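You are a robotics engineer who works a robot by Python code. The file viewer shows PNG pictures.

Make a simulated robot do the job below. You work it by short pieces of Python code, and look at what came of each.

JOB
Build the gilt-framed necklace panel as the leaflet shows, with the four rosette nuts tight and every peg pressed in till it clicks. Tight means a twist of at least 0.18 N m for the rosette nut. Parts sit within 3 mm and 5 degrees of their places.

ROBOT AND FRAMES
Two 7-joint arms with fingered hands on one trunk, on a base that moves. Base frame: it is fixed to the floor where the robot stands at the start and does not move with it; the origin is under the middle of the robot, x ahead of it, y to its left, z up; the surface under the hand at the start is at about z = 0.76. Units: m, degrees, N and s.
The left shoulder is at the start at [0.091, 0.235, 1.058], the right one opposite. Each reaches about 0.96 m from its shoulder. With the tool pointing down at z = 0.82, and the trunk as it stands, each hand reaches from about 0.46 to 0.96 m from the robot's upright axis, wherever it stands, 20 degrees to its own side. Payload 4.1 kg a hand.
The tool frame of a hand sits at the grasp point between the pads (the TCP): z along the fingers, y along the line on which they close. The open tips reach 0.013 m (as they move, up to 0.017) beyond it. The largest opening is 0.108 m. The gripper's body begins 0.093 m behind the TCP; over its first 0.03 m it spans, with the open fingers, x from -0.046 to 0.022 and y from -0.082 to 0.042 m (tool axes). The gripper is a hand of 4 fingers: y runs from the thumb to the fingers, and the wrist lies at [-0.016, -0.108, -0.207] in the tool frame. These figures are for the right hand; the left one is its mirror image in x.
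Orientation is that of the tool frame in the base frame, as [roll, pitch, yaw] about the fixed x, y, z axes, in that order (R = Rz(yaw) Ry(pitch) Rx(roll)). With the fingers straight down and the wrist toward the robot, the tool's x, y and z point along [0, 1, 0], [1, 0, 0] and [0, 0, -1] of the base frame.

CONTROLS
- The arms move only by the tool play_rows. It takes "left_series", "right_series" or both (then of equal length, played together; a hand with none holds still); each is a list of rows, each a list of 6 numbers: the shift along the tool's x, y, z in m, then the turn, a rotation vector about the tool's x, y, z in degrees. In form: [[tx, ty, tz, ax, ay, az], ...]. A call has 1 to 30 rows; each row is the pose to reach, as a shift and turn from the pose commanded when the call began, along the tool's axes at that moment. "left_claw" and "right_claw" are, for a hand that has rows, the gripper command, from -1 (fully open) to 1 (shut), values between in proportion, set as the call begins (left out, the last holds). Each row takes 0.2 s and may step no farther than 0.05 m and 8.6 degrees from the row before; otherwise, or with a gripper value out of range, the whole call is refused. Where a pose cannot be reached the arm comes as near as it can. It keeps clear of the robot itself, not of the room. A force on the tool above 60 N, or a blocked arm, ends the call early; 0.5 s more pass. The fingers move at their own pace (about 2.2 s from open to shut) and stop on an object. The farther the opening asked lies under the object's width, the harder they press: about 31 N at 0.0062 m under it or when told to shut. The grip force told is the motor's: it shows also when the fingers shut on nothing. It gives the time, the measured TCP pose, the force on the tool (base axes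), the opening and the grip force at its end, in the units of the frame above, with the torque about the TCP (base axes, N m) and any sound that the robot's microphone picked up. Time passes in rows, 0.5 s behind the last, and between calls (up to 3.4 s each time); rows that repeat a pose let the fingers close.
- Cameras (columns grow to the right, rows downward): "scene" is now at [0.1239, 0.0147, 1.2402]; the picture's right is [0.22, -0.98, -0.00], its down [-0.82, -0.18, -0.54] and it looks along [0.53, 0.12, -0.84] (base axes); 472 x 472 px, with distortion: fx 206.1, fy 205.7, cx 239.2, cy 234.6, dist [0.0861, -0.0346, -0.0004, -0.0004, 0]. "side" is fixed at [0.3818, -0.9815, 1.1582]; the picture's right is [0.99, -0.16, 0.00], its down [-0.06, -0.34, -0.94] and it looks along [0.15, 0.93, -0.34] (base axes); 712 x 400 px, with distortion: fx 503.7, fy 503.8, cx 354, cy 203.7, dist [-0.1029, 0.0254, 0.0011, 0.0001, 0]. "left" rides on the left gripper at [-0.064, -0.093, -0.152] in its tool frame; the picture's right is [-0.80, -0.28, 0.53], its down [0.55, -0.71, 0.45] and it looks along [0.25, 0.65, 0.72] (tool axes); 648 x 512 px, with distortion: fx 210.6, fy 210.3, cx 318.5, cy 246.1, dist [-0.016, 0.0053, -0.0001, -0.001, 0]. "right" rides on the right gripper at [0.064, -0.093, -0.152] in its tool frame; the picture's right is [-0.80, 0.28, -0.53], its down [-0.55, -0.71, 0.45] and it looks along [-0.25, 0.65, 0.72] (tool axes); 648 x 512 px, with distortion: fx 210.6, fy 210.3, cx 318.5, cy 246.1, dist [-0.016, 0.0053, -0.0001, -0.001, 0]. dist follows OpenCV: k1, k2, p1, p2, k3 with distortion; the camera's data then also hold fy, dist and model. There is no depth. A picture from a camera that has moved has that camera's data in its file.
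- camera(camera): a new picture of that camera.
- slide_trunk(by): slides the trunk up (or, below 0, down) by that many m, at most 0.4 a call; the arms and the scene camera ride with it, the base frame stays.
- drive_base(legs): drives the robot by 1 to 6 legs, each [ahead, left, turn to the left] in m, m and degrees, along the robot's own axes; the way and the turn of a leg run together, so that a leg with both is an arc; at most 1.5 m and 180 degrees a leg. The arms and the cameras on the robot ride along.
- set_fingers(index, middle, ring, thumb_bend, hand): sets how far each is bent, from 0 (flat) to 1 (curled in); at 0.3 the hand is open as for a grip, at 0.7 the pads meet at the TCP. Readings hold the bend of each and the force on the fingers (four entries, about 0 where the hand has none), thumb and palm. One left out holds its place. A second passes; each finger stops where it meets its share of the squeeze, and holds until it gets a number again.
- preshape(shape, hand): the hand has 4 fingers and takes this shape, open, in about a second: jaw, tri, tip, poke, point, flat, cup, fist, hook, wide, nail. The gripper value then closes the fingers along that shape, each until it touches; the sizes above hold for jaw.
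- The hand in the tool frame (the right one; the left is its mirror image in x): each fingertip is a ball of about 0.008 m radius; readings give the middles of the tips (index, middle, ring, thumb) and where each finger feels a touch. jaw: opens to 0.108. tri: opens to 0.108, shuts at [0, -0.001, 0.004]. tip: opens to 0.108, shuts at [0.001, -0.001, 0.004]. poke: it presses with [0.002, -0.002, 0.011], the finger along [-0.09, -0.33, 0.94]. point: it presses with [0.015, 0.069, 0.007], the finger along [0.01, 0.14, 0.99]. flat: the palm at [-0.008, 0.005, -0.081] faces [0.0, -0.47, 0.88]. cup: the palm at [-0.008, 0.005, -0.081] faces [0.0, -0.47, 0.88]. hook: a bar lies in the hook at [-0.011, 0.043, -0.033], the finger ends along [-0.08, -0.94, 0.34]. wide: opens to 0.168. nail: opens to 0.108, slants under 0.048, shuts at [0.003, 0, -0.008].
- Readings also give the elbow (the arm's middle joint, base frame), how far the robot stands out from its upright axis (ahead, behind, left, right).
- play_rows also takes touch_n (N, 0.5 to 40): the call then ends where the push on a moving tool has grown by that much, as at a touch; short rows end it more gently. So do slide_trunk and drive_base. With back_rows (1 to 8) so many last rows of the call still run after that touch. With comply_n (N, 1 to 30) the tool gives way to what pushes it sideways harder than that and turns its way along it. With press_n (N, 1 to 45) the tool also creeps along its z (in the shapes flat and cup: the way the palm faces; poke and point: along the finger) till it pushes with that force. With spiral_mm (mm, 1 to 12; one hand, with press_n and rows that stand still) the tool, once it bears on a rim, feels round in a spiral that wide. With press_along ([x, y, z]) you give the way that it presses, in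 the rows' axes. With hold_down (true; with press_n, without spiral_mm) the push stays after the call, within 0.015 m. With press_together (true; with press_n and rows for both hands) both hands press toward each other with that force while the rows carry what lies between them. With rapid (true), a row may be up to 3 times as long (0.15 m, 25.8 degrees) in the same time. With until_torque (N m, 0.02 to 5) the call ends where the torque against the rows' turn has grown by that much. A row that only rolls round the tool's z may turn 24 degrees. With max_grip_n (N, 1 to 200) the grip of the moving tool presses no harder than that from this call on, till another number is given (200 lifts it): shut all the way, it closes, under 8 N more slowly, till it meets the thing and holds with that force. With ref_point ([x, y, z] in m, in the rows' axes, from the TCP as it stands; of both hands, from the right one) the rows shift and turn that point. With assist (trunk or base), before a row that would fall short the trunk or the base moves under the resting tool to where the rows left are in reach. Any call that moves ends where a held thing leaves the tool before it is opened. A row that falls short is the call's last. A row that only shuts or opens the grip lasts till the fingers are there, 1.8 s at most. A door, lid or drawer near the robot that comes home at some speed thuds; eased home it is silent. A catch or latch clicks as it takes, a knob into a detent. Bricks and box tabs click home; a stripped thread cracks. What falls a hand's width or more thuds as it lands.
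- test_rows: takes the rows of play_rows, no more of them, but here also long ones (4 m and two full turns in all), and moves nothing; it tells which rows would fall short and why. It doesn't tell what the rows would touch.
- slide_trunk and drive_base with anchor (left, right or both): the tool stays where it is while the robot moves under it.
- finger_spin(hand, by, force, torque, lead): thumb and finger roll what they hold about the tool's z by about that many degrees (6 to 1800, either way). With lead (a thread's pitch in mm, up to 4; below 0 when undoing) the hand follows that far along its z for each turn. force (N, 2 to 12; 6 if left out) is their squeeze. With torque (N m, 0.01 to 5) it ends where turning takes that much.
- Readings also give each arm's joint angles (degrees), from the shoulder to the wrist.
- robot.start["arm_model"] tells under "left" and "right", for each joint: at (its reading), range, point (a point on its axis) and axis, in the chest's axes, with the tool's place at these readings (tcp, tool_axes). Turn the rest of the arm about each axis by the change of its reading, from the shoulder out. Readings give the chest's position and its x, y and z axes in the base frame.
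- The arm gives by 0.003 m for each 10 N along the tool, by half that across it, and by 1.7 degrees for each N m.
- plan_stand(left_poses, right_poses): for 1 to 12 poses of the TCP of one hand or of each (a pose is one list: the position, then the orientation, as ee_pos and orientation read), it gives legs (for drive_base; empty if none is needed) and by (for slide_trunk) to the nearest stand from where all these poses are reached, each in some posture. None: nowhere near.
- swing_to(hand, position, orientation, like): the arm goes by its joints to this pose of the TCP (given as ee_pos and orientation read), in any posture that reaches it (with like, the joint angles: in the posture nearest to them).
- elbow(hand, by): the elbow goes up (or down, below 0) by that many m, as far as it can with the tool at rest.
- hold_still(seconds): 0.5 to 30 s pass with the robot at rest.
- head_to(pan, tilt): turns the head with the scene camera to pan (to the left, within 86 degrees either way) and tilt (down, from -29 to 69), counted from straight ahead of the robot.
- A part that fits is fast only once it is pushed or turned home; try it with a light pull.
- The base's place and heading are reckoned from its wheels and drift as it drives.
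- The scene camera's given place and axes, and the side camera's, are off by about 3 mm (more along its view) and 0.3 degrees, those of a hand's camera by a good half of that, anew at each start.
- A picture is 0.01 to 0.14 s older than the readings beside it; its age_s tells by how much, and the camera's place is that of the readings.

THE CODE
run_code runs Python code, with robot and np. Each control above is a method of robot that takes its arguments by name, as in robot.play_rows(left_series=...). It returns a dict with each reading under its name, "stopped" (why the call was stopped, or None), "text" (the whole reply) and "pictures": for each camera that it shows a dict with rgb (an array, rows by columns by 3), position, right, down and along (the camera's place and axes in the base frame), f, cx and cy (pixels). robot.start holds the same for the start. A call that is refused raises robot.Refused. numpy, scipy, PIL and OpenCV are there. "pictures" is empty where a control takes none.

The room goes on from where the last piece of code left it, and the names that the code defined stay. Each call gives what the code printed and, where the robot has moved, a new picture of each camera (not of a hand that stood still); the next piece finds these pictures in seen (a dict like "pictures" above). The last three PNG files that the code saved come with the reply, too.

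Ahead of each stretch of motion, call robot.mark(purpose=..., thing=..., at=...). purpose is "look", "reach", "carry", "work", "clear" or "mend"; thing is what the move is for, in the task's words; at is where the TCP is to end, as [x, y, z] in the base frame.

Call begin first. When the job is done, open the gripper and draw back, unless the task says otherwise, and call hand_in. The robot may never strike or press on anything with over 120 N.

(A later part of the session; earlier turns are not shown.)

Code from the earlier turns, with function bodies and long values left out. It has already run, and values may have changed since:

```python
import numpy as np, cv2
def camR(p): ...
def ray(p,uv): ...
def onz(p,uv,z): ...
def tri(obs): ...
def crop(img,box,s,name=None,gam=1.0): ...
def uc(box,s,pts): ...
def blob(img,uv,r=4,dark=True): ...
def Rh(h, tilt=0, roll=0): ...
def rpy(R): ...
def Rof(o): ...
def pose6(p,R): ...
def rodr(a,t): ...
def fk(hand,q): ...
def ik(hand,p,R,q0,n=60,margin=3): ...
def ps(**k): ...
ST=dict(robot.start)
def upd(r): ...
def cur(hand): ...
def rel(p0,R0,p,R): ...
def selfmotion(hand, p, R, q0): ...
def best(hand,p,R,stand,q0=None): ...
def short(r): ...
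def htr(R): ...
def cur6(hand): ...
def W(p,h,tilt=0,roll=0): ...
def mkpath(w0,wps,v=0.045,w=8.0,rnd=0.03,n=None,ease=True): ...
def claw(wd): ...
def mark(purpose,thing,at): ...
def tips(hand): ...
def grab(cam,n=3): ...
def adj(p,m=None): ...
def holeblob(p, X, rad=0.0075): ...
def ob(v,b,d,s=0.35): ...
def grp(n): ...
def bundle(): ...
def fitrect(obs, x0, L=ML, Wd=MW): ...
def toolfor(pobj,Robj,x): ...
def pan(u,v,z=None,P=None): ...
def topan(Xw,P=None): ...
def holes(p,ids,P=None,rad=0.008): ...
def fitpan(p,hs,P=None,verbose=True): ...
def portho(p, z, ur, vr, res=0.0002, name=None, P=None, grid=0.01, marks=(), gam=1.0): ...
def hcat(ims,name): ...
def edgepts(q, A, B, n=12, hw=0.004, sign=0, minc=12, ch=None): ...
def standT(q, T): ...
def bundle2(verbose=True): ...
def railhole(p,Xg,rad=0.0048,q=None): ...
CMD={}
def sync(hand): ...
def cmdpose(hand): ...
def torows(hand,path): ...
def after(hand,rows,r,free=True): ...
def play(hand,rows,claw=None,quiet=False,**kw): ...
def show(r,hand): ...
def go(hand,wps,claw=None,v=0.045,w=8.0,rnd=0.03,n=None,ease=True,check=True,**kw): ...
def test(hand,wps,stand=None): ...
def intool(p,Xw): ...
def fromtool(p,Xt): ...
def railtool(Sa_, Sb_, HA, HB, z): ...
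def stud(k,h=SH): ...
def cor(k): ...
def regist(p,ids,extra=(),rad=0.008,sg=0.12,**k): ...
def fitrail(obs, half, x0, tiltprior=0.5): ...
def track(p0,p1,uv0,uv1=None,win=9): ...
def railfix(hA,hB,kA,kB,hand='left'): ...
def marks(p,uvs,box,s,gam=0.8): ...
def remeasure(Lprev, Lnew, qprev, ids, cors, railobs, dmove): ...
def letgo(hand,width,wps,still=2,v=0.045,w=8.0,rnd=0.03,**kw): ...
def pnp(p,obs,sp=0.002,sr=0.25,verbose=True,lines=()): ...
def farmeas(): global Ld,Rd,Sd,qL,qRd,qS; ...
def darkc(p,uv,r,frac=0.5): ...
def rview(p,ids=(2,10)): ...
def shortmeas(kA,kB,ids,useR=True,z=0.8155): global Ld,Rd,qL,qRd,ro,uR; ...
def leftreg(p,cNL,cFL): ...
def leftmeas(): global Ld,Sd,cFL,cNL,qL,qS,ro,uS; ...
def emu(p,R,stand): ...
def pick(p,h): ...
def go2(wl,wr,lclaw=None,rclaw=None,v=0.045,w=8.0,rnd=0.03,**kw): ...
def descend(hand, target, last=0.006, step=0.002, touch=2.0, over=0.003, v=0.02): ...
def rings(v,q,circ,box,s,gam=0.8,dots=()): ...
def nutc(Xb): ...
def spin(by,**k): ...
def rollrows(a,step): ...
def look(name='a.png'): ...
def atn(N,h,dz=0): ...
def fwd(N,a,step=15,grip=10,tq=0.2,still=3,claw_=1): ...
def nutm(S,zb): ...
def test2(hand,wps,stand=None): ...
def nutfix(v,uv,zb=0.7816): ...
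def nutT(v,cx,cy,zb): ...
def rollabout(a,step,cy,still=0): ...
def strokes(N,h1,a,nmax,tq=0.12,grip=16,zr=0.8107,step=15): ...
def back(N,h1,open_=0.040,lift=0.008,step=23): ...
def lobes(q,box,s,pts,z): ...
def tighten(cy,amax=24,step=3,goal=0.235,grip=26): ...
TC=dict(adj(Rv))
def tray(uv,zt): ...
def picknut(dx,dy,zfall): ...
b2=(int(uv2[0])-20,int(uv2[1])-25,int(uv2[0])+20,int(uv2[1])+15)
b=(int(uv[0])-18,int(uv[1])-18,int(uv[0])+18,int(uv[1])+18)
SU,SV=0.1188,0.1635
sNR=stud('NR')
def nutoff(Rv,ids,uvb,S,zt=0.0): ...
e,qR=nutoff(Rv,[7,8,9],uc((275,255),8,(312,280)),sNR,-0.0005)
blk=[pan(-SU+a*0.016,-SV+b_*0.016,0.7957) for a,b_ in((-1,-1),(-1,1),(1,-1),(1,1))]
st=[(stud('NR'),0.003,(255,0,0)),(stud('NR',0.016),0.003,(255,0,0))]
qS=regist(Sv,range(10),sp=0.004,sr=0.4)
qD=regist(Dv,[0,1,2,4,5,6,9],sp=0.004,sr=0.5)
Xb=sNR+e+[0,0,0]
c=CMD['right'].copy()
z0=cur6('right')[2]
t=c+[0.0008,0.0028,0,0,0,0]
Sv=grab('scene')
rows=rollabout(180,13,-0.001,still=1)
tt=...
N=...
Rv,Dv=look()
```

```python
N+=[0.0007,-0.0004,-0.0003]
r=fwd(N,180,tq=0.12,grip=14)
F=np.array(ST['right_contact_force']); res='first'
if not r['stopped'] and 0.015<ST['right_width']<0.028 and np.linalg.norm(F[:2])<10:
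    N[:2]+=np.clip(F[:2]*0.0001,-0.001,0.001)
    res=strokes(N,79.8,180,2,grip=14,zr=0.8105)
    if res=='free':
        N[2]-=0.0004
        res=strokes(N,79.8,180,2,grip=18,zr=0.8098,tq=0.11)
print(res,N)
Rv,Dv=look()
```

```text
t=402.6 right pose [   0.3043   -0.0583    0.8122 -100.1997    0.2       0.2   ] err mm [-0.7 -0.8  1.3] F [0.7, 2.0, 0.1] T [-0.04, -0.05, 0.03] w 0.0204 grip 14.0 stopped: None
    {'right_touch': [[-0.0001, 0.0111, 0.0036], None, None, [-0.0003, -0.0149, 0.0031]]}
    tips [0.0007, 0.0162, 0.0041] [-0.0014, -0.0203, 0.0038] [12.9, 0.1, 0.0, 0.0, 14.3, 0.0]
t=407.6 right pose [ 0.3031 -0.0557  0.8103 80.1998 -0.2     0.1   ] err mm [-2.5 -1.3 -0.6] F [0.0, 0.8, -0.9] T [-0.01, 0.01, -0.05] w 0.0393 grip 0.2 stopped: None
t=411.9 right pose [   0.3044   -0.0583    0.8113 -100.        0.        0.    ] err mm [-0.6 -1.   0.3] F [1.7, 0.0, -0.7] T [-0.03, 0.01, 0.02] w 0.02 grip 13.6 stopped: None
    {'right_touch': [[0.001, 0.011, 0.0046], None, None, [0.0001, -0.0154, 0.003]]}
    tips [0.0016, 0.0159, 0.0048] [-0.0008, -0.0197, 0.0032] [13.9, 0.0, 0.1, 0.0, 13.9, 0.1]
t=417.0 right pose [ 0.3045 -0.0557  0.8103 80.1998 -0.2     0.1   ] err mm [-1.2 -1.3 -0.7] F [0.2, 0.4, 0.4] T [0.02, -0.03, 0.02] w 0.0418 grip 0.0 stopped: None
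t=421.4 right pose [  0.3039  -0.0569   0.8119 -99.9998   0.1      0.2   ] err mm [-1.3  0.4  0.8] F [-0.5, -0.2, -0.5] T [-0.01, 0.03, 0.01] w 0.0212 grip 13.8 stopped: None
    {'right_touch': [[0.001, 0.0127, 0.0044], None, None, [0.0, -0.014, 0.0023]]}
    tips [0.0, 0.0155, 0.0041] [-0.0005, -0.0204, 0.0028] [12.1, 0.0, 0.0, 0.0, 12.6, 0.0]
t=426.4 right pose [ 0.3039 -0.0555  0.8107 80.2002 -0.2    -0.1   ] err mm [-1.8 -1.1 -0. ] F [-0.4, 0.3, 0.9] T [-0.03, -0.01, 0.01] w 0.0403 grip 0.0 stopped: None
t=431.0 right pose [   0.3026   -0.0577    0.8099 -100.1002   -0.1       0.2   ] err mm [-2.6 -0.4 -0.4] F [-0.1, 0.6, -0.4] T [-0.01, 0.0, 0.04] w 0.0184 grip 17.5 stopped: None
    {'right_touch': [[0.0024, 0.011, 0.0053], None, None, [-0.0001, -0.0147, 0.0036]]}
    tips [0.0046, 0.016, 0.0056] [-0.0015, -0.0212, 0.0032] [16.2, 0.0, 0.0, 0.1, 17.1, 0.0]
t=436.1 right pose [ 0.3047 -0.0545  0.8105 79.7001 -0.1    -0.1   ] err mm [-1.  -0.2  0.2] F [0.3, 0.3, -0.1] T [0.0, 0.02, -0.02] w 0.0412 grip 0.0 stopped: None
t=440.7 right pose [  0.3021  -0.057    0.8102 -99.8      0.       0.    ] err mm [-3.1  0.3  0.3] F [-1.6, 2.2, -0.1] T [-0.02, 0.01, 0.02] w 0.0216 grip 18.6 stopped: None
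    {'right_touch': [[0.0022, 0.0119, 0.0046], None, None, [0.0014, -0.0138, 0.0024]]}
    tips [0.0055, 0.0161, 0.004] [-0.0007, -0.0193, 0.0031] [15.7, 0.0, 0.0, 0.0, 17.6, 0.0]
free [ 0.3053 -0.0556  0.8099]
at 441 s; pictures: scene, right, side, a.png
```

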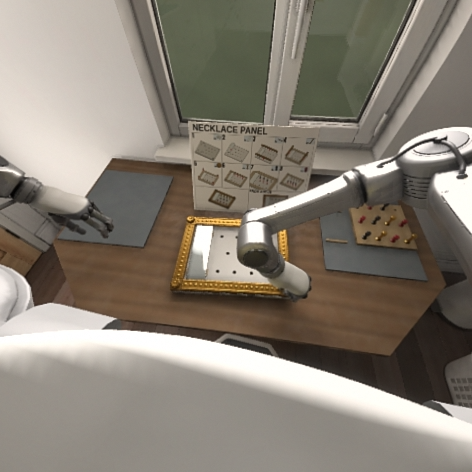

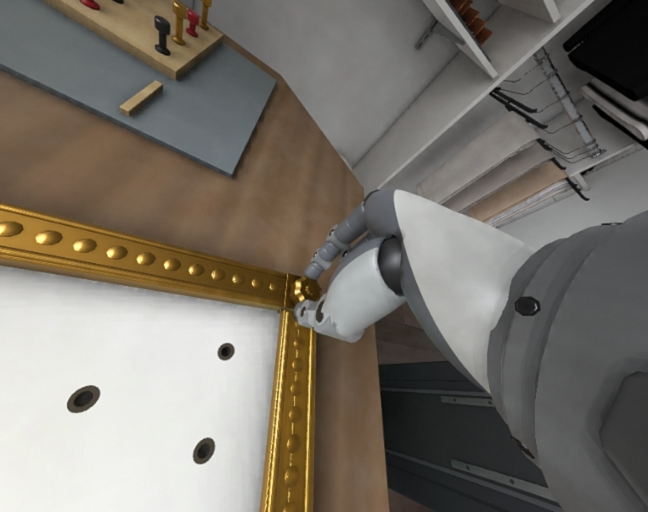

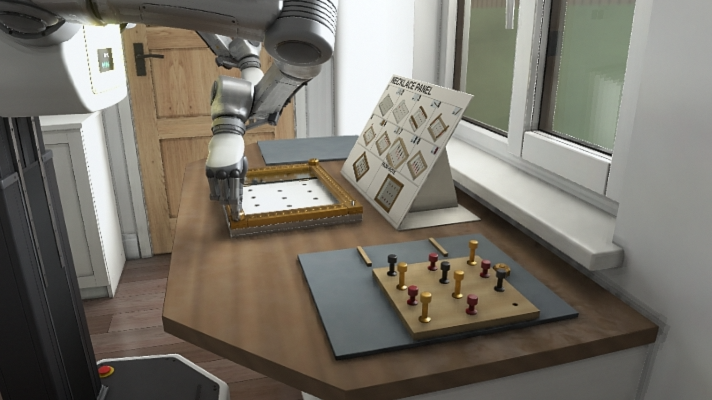

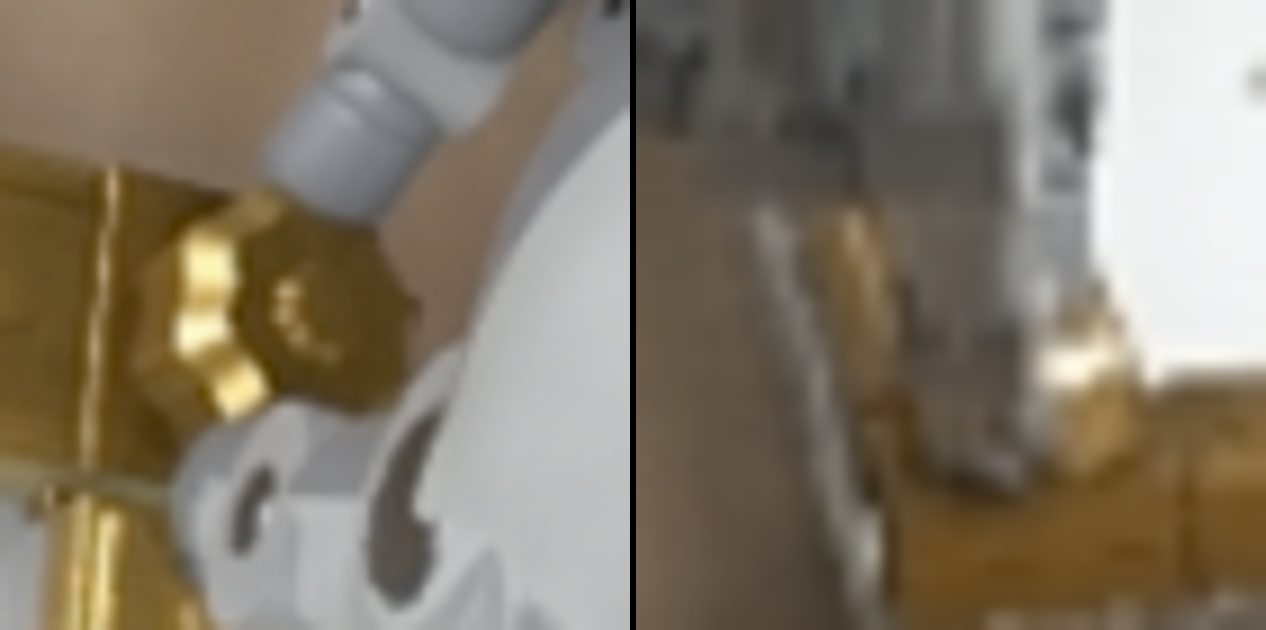

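```python
N=np.array([0.3054,-0.0556,0.8107])
res=strokes(N,79.8,180,1,grip=15,zr=0.8105,tq=0.07,step=9)
print(res,N)
Rv,Dv=look()
```

```text
t=445.9 right pose [ 0.3052 -0.0532  0.8105 80.0997 -0.3     0.1   ] err mm [-0.5  0.9 -0.2] F [-0.5, 0.4, 0.9] T [-0.03, 0.04, 0.0] w 0.0408 grip 0.1 stopped: None
t=452.0 right pose [  0.3033  -0.0576   0.811  -99.9     -0.1      0.    ] err mm [-1.8 -0.5  0.3] F [0.5, -3.2, 2.5] T [-0.01, 0.01, -0.01] w 0.0183 grip 14.8 stopped: None
    {'right_touch': [[0.001, 0.0124, 0.0052], None, None, [-0.0001, -0.0156, 0.003]]}
    tips [0.0021, 0.0158, 0.0049] [-0.0012, -0.0198, 0.003] [16.1, 0.1, 0.0, 0.0, 12.6, 0.0]
free [ 0.3054 -0.0559  0.8107]
at 452 s; pictures: scene, right, side, a.png
```

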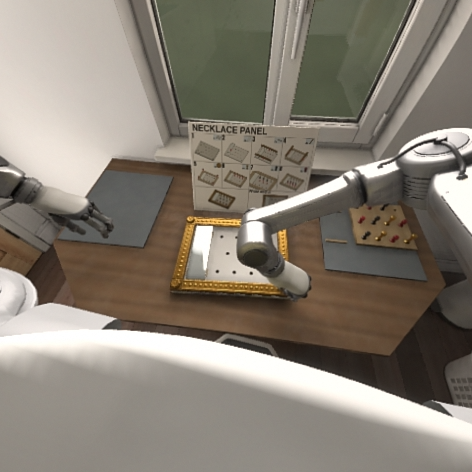

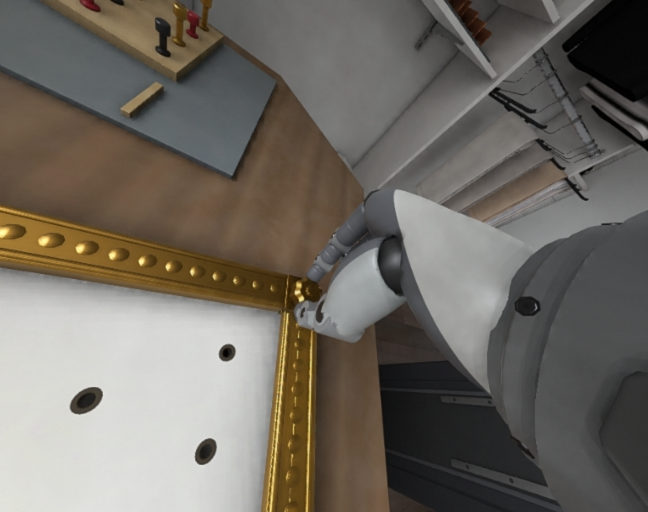

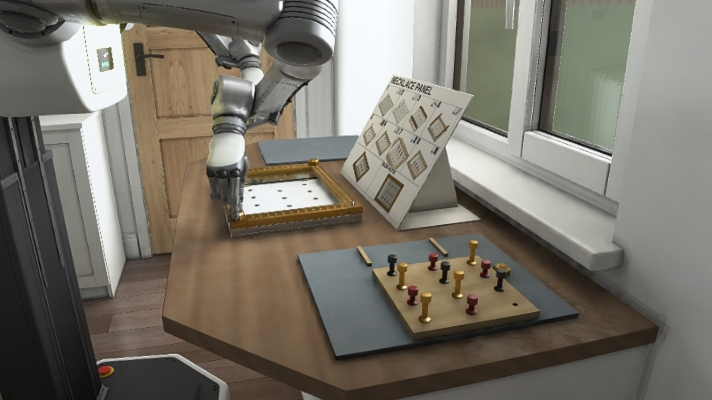

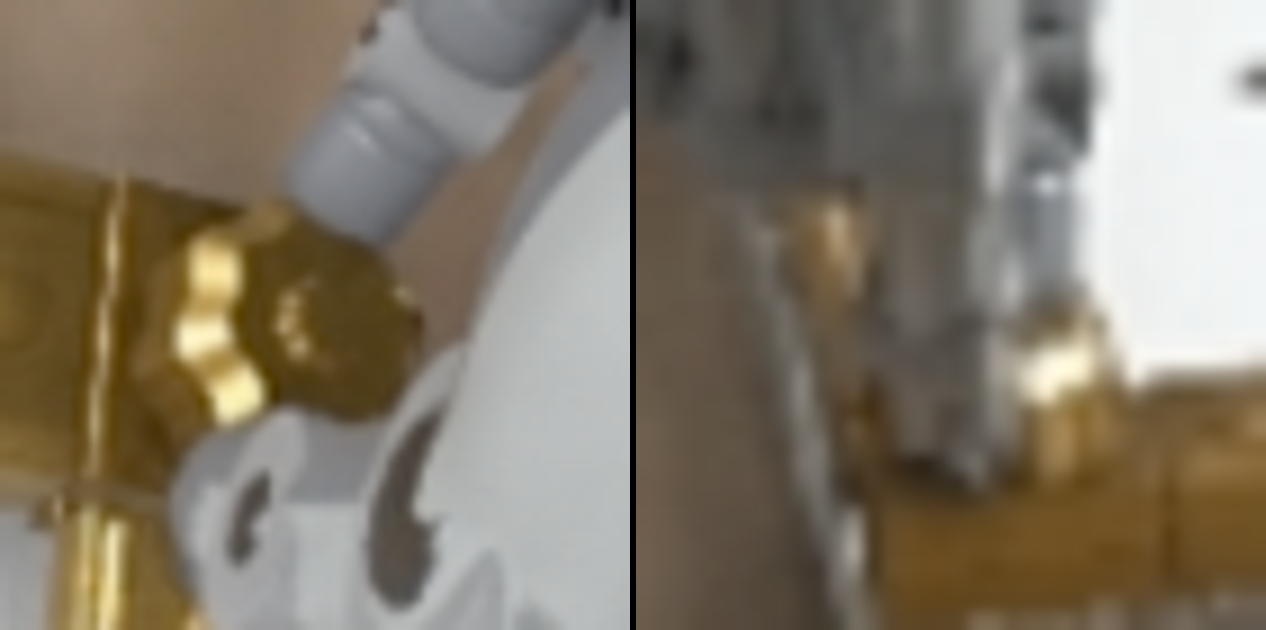

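```python
res=strokes(N,79.8,180,1,grip=15,zr=0.8103,tq=0.07,step=7)
print(res,N)
Rv,Dv=look()
```

```text
t=457.2 right pose [ 0.3045 -0.0542  0.8105 79.9997 -0.3     0.1   ] err mm [-1.2  0.2 -0.2] F [0.1, -1.0, 0.2] T [0.0, 0.02, 0.0] w 0.0415 grip 0.1 stopped: None
t=461.6 right pose [ 0.3055 -0.0554  0.8105 17.9005  0.1     0.6   ] err mm [0. 0. 0.] F [1.3, 1.8, 0.2] T [0.02, -0.01, 0.01] w 0.0214 grip 15.0 stopped: stopped in row 13 (right hand): the torque grew by the amount asked; the commanded pose is now the measured one
    {'right_touch': [[0.0003, 0.0118, 0.0035], None, None, [-0.0008, -0.015, 0.0032]]}
    tips [0.0013, 0.0159, 0.0045] [-0.0015, -0.0199, 0.0026] [14.0, 0.1, 0.0, 0.0, 12.3, 0.0]
stop [ 0.3054 -0.0559  0.8106]
at 462 s; pictures: scene, right, side, a.png
```

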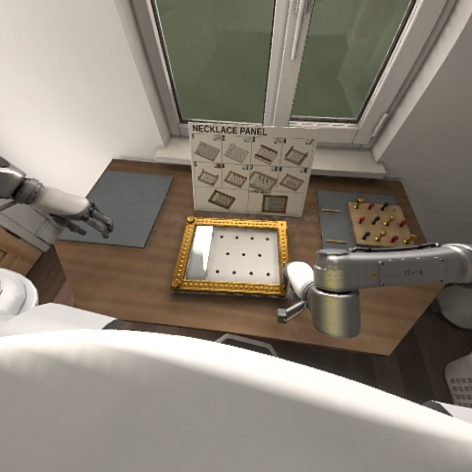

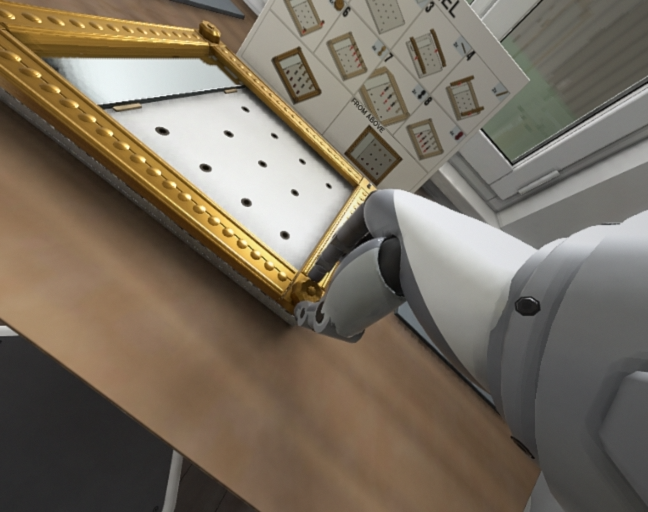

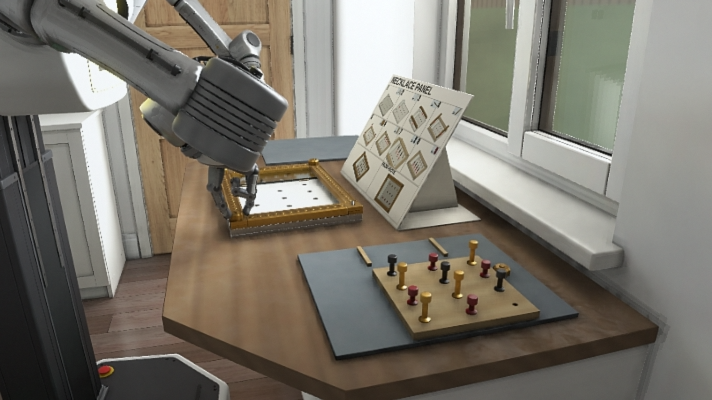

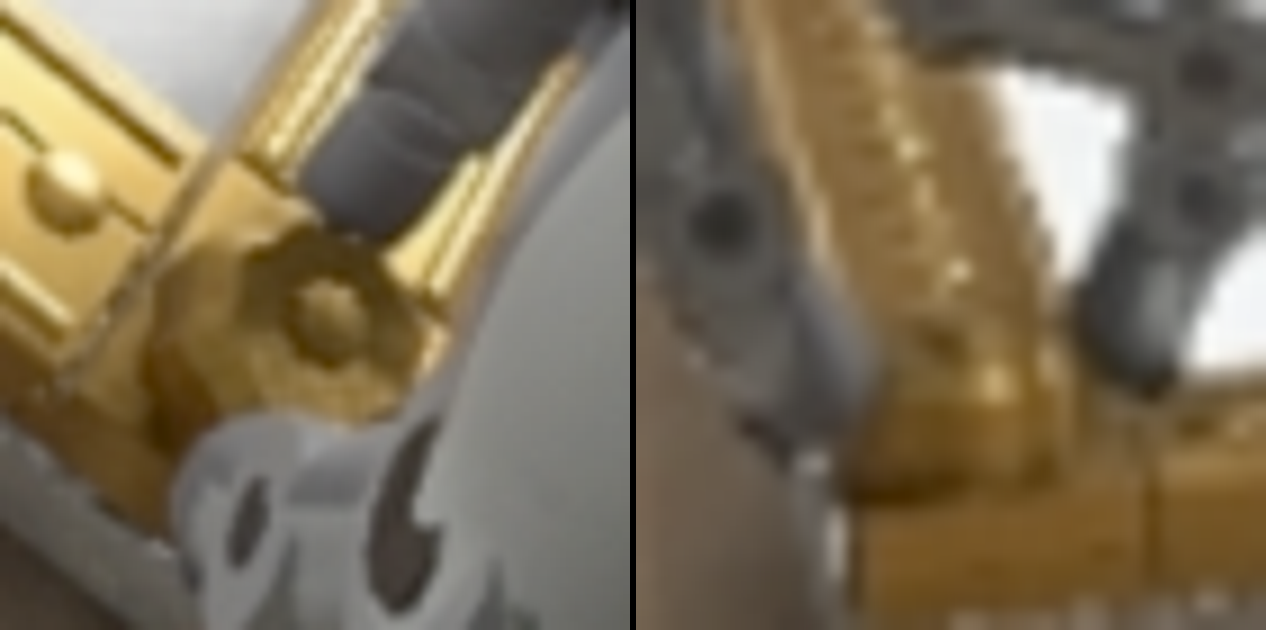

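```python
Rv=grab('right',3)
qR=regist(Rv,[1,2,3,4,5,6,7,8,9,10]); Rt=camR(qR).T@camR(TC); print('camera-derived tcp',qR['position']-Rt@TC['position'])
print(np.round(tray(uc((275,255),9,(332,312)),0.001)*1e3,1))
```

```text
right pnp shift mm [-0.4  -0.53 -0.58] rot [-0.01  0.01 -0.01] res px [ 0.01 -0.02 -0.09 -0.09  0.06  0.05 -0.02 -0.01  0.08  0.1  -0.01  0.04 -0.03  0.01  0.01 -0.02  0.03  0.   -0.04 -0.06] lines/sig []
  holes [1, 2, 3, 4, 5, 6, 7, 8, 9, 10]
camera-derived tcp [ 0.306  -0.0571  0.8097]
[0.5 0.4 1. ]
at 462 s; pictures: none, as the robot has not moved
```

```python
def tighten(cy,down=0.0,amax=27,step=3,grip=27):
    rw=[[r_[0],r_[1],down,0,0,r_[5]] for r_ in rollabout(amax,step,cy,still=2)]
    r=play('right',rw,until_torque=0.2,max_grip_n=grip)
    print('    tips',ST['right_fingertips'][0],ST['right_fingertips'][3],ST['right_finger forces'])
    return r
r=tighten(-0.002,0.0017)
if r['stopped'] and 'torque' in r['stopped'] and ST['right_width']>0.0145:
    rw=[[r_[0],r_[1],0.0005,0,0,r_[5]] for r_ in rollabout(5,2.5,-0.002)]; r=play('right',rw+[rw[-1]],until_torque=0.22)
    print(ST['right_fingertips'],ST['right_finger forces'])
Rv,Dv=look()
```

```text
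t=465.1 right pose [ 0.3065 -0.0571  0.809  -8.6997  0.1     0.4   ] err mm [ 0.9 -0.8  0.2] F [1.1, 0.0, 4.7] T [-0.01, 0.0, 0.18] w 0.0188 grip 27.1 stopped: None
    {'right_touch': [[-0.0001, 0.0122, 0.0038], None, None, [0.0002, -0.0155, 0.0029]]}
    tips [0.0013, 0.0159, 0.0045] [-0.0015, -0.0199, 0.0026] [27.5, 0.1, 0.1, 0.0, 26.7, 0.1]
at 465 s; pictures: scene, right, side, a.png
```

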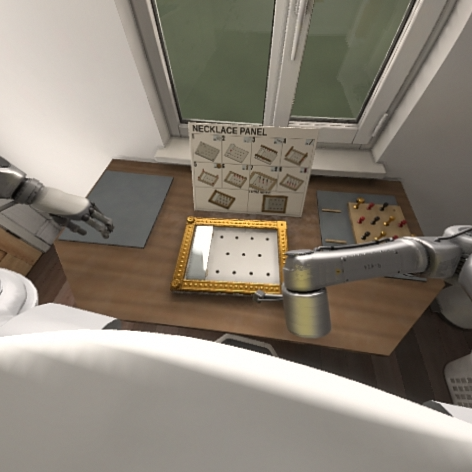

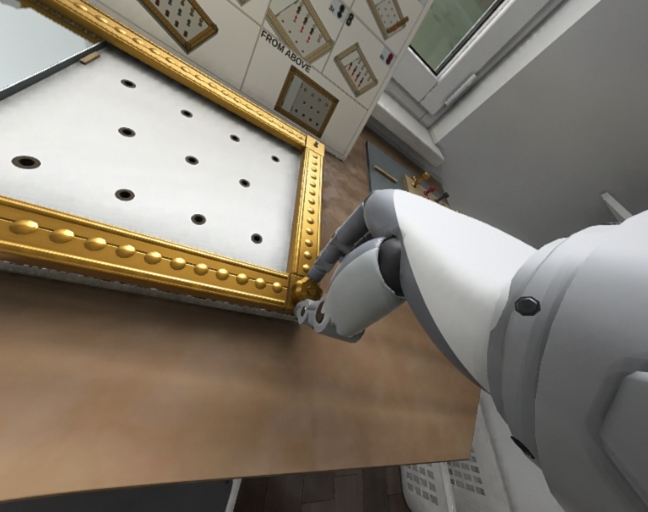

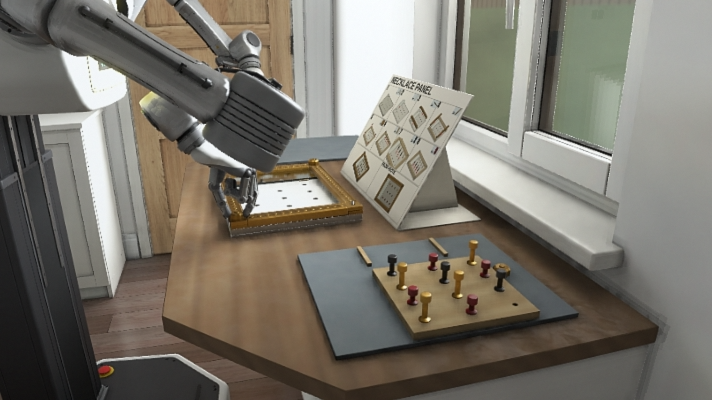

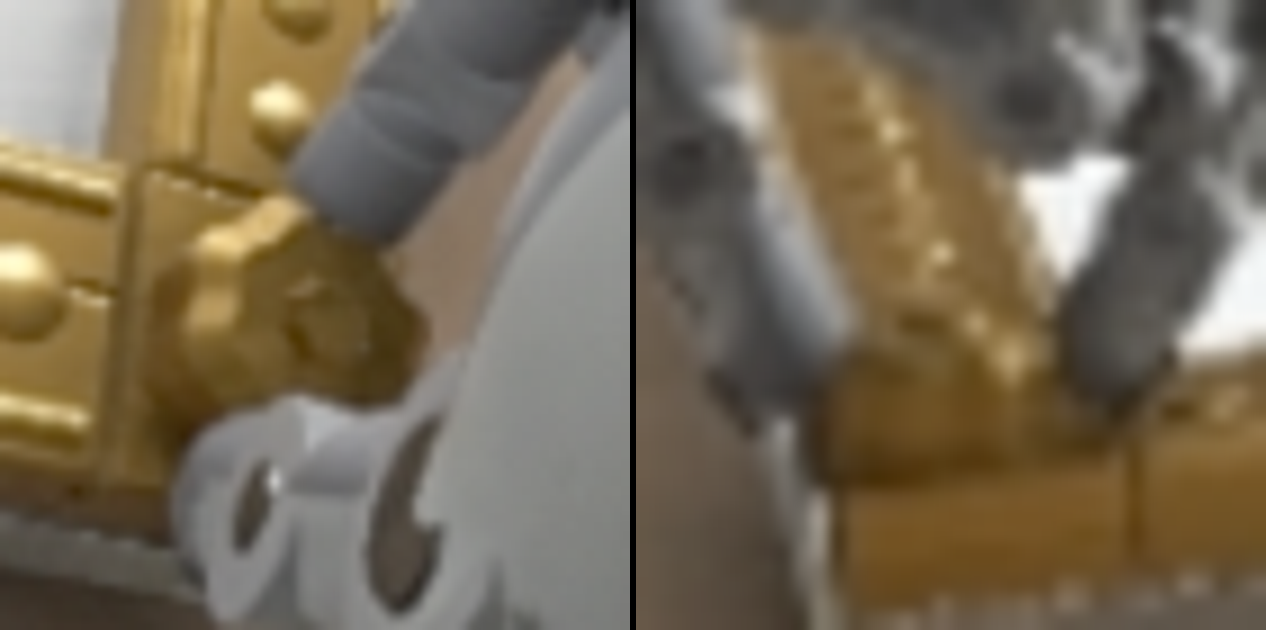

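```python
rw=rollabout(6,2,-0.002); r=play('right',rw+[rw[-1]],until_torque=0.16)
print(ST['right_fingertips'],ST['right_finger forces'])
Rv,Dv=look()
```

```text
t=466.4 right pose [  0.3064  -0.0572   0.8091 -15.       0.       0.4   ] err mm [ 0.9 -0.7  0.3] F [-0.1, -1.3, 3.9] T [0.02, -0.01, 0.19] w 0.0187 grip 26.8 stopped: None
    {'right_touch': [[0.0005, 0.0121, 0.0038], None, None, [0.0007, -0.0152, 0.0026]]}
[[0.0013, 0.0159, 0.0045], [-0.0093, -0.0024, -0.0625], [-0.028, -0.004, -0.0708], [-0.0015, -0.0199, 0.0026]] [26.6, 0.0, 0.0, 0.0, 26.2, 0.0]
at 466 s; pictures: scene, right, side, a.png
```

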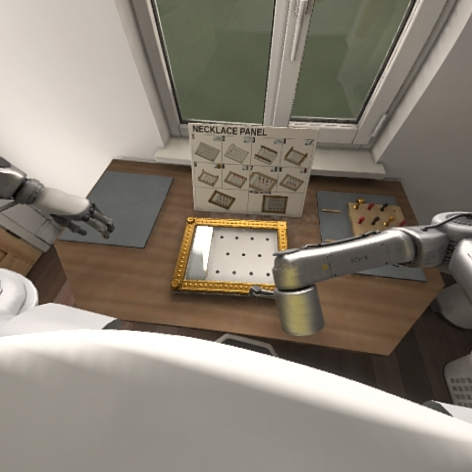

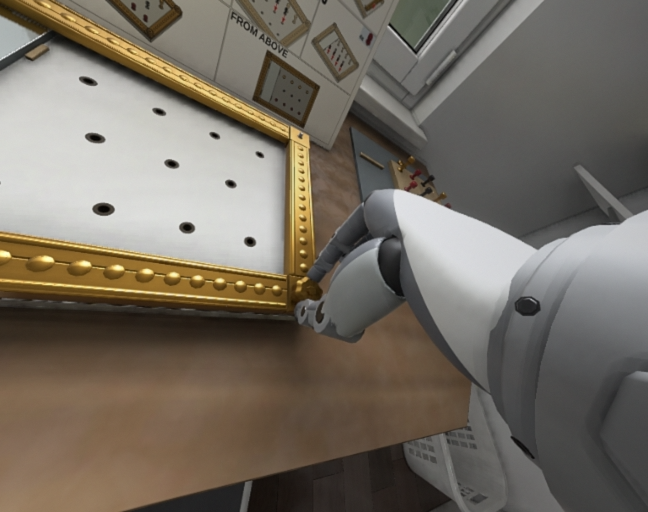

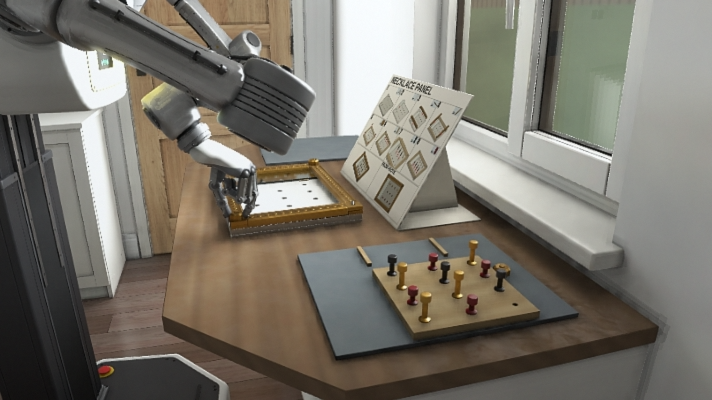

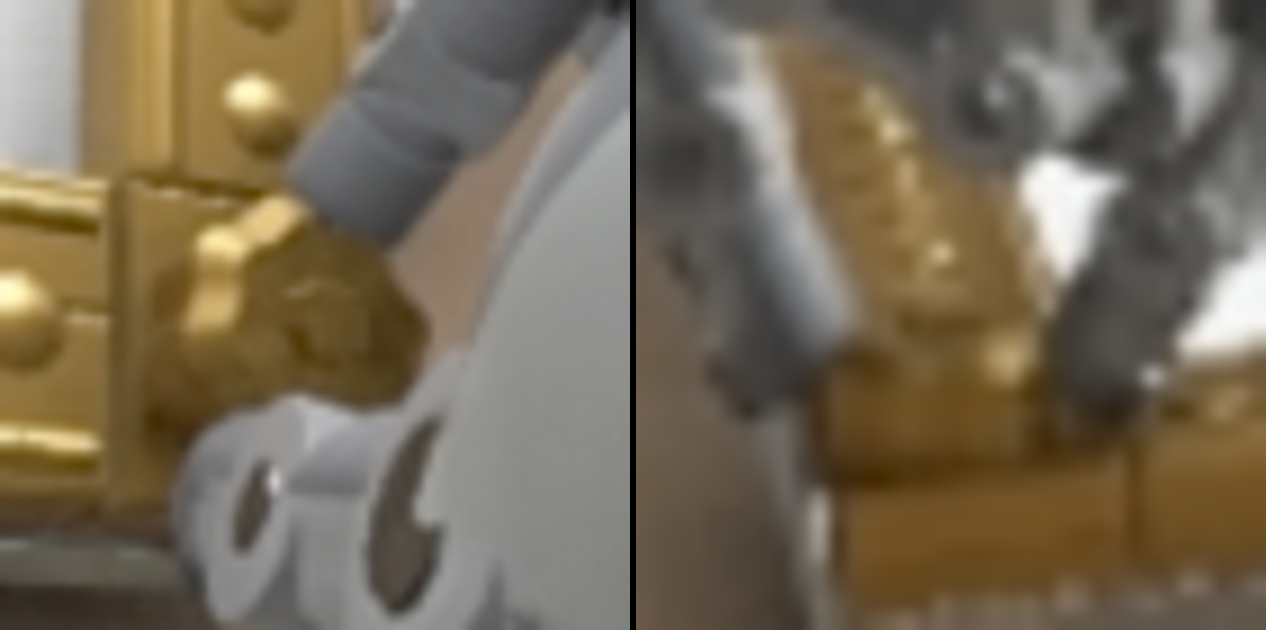

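```python
for k in range(3):
    rw=rollabout(5,2.5,-0.002); r=play('right',rw+[rw[-1]])
    print(ST['right_fingertips'][0],ST['right_fingertips'][3],ST['right_finger forces'])
    if ST['right_wrist_torque'][2]>=0.255 or ST['right_width']<0.015 or r['stopped']: break
Rv,Dv=look()
```

```text
t=467.5 right pose [  0.3064  -0.0576   0.8092 -19.6995   0.1      0.6   ] err mm [ 0.9 -0.9  0.4] F [1.1, 0.7, 4.0] T [0.03, -0.01, 0.25] w 0.0188 grip 26.7 stopped: None
    {'right_touch': [[-0.0001, 0.0117, 0.0037], None, None, [-0.0002, -0.0149, 0.003]]}
[0.0013, 0.0159, 0.0045] [-0.0015, -0.0199, 0.0026] [27.2, 0.1, 0.1, 0.1, 27.3, 0.0]
t=468.6 right pose [  0.3065  -0.057    0.8101 -24.4991   0.2      0.5   ] err mm [ 1.1 -0.2  1.3] F [0.0, 1.2, 2.3] T [-0.03, -0.05, 0.26] w 0.0186 grip 26.6 stopped: None
    {'right_touch': [[-0.0004, 0.012, 0.0045], None, None, [0.0, -0.0142, 0.0025]]}
[0.0008, 0.0148, 0.0041] [-0.0015, -0.0199, 0.0026] [27.6, 0.0, 0.1, 0.0, 27.9, 0.0]
at 469 s; pictures: scene, right, side, a.png
```

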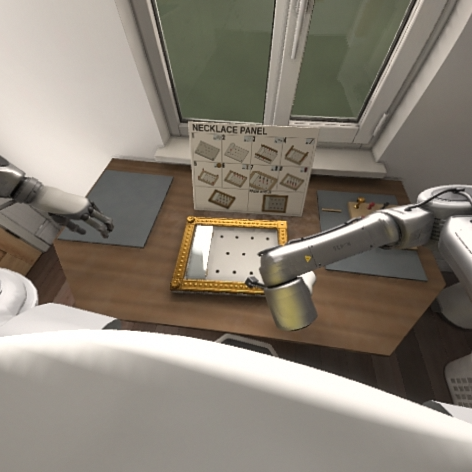

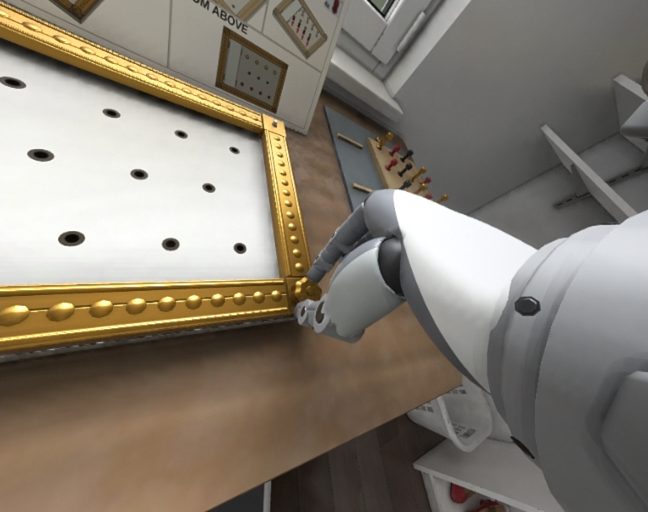

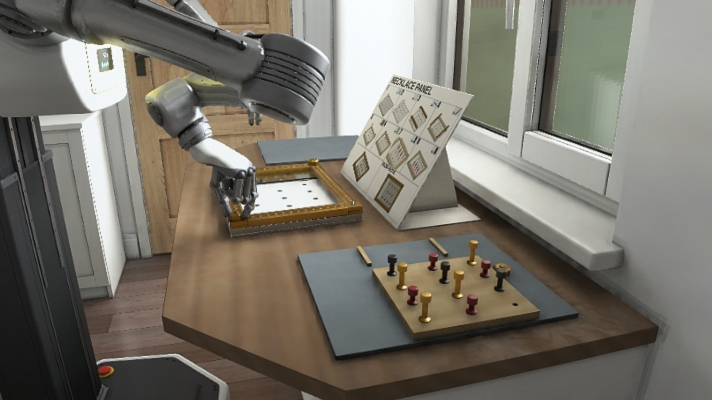

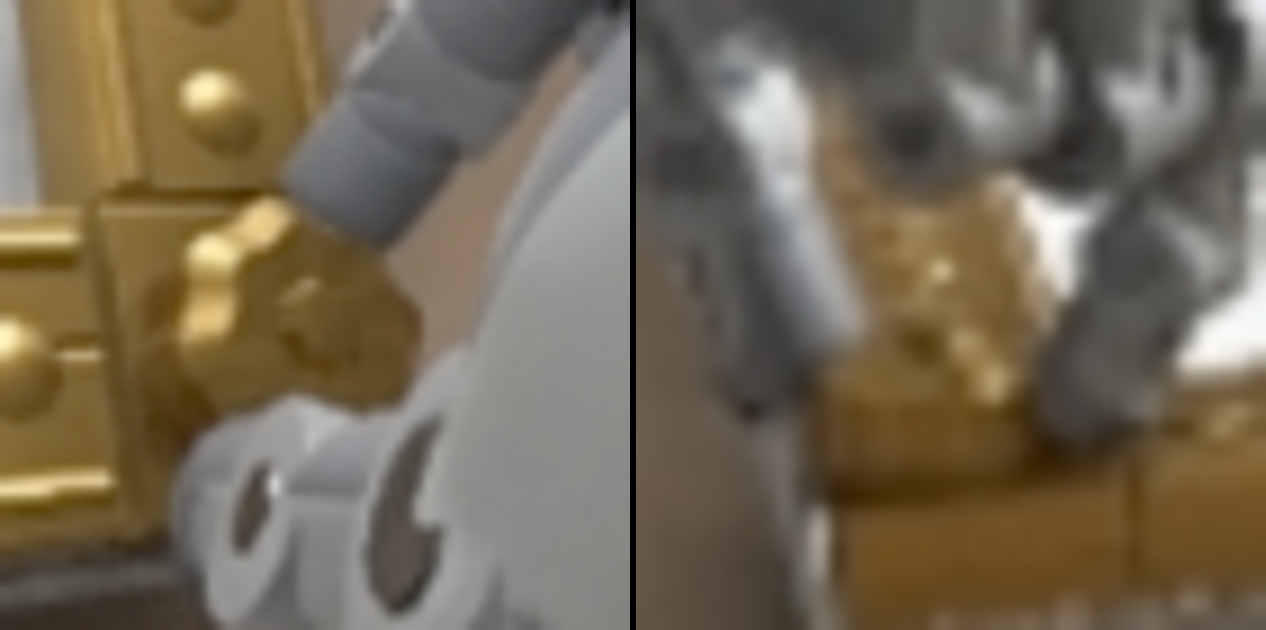

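```python
RvNR=Rv
c=CMD['right'].copy()
n3=np.array([0.7420,-0.3133,0.803]); t=atn(n3,-73)
print(test2('right',[(c[:3]+[0,0,0.05],c[3]),(n3+[0,0,0.05],-73),(n3-[0,0,0.021],-73),(n3+[0,0,0.05],-73),(stud('FR')+[0,0,0.04],90)]+[(stud('FR')+[0,0,0.007],h) for h in (90,0,-90,0,90,0,-90)]))
mark('clear','rosette nut',[c[0],c[1],0.83])
r=play('right',torows('right',[c,c+[0,0,0.001,0,0,0],c+[0,0,0.006,0,0,0],c+[0,0,0.019,0,0,0]]),claw(0.038),max_grip_n=8)
mark('reach','rosette nut',[t[0],t[1],0.782])
r=go('right',[W([c[0]+0.02,c[1]-0.015,0.86],-28),W([t[0]-0.015,t[1]+0.008,0.865],-72),W([t[0],t[1],0.845],-73),t],claw(0.036),v=0.048)
Rv,Dv=look(); print(ST['right_fingertips'],ST['right_joint angles'])
```

```text
every row is in reach
t=471.3 right pose [  0.3062  -0.0567   0.8286 -24.9984   0.3      0.6   ] err mm [0.8 0.1 0.8] F [0.3, 0.0, 0.8] T [0.01, 0.0, -0.01] w 0.0388 grip 0.0 stopped: None
t=475.1 right pose [  0.7433  -0.314    0.8051 -73.       0.       0.1   ] err mm [0.9 0.7 2.1] F [0.3, -0.2, -0.8] T [-0.02, 0.0, 0.0] w 0.0363 grip 0.1 stopped: None
[[0.0002, 0.0261, 0.0042], [-0.0084, -0.0043, -0.0509], [-0.0267, -0.0077, -0.0594], [-0.0019, -0.0277, 0.0028]] [76.6, 33.6, -95.0, 37.3, -113.1, 72.2, -77.7]
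at 475 s; pictures: scene, right, side, a.png
```

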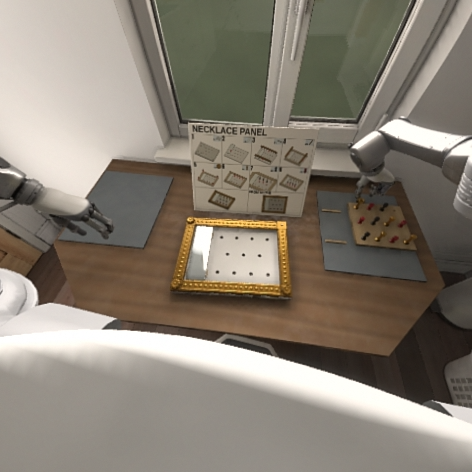

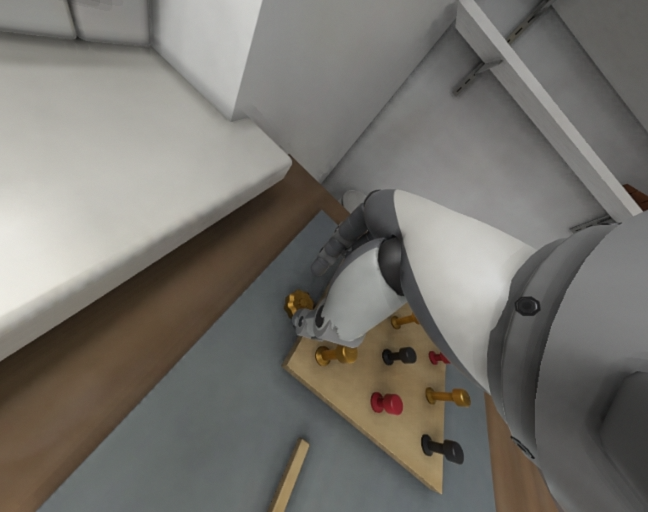

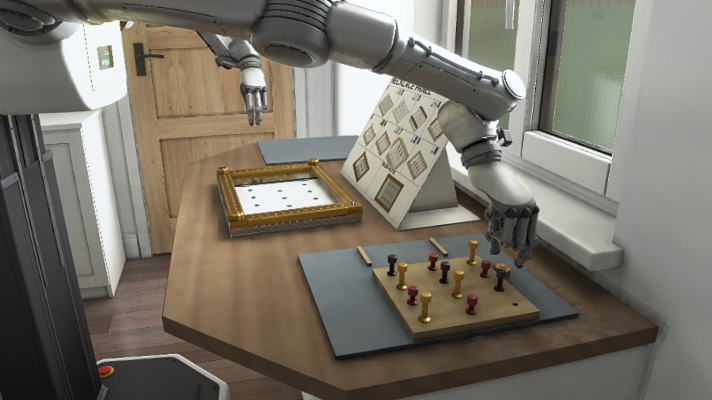

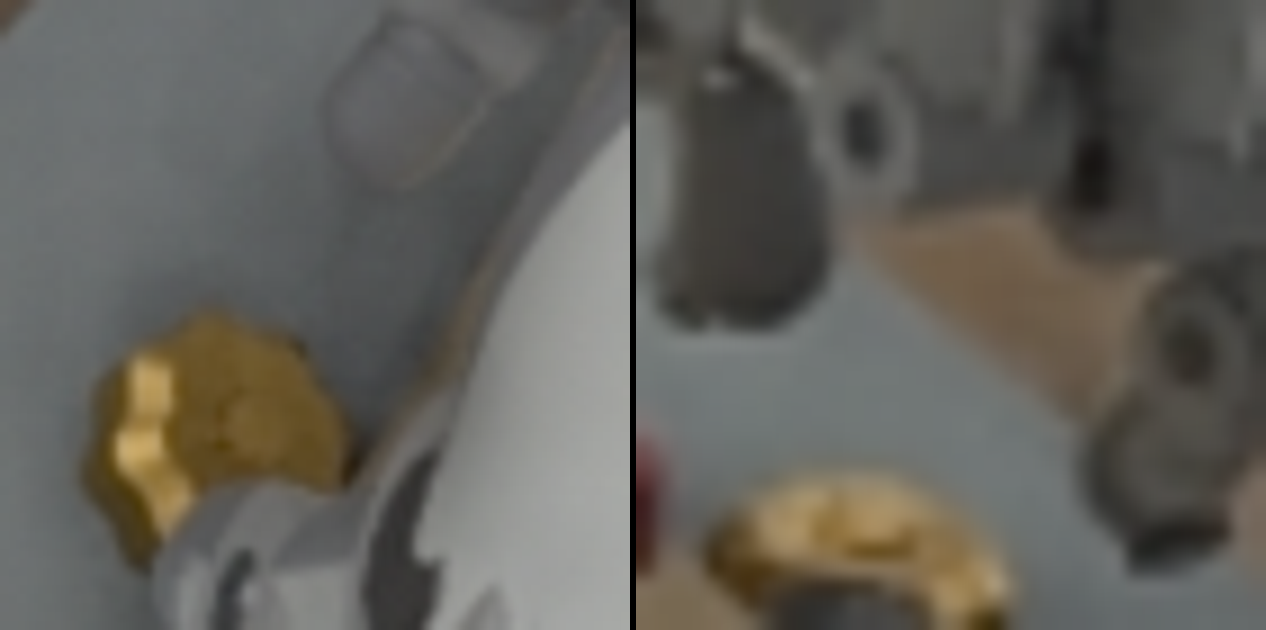

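```python
Rv=grab('right',4); Dv=grab('side',3); q=adj(Rv); RvN3=Rv
zt=Rv['tcp'][2]-0.7818
nt=tray(uc((275,255),9,(255,422)),zt)-[0.001,0.00135,0]; print('nut in tool',np.round(nt*1e3,1))
lobes(q,(275,255),9,[(213,310),(300,340),(348,440),(135,358),(115,455)],0.777)
hcat([crop(Rv['rgb'],(270,270,480,500),4,gam=0.7),crop(Dv['rgb'],(455,215,555,305),9,gam=0.7)],'a.png')
```

```text
nut in tool [-5.5 -4.  23.3]
centre [ 0.7378 -0.3135] lobes [ 6.   5.1 44.6  8.6  7.7] valley heading 28.0 res [-0.1  0.2 -0.1 -0.2  0.2]
at 475 s; pictures: a.png
```

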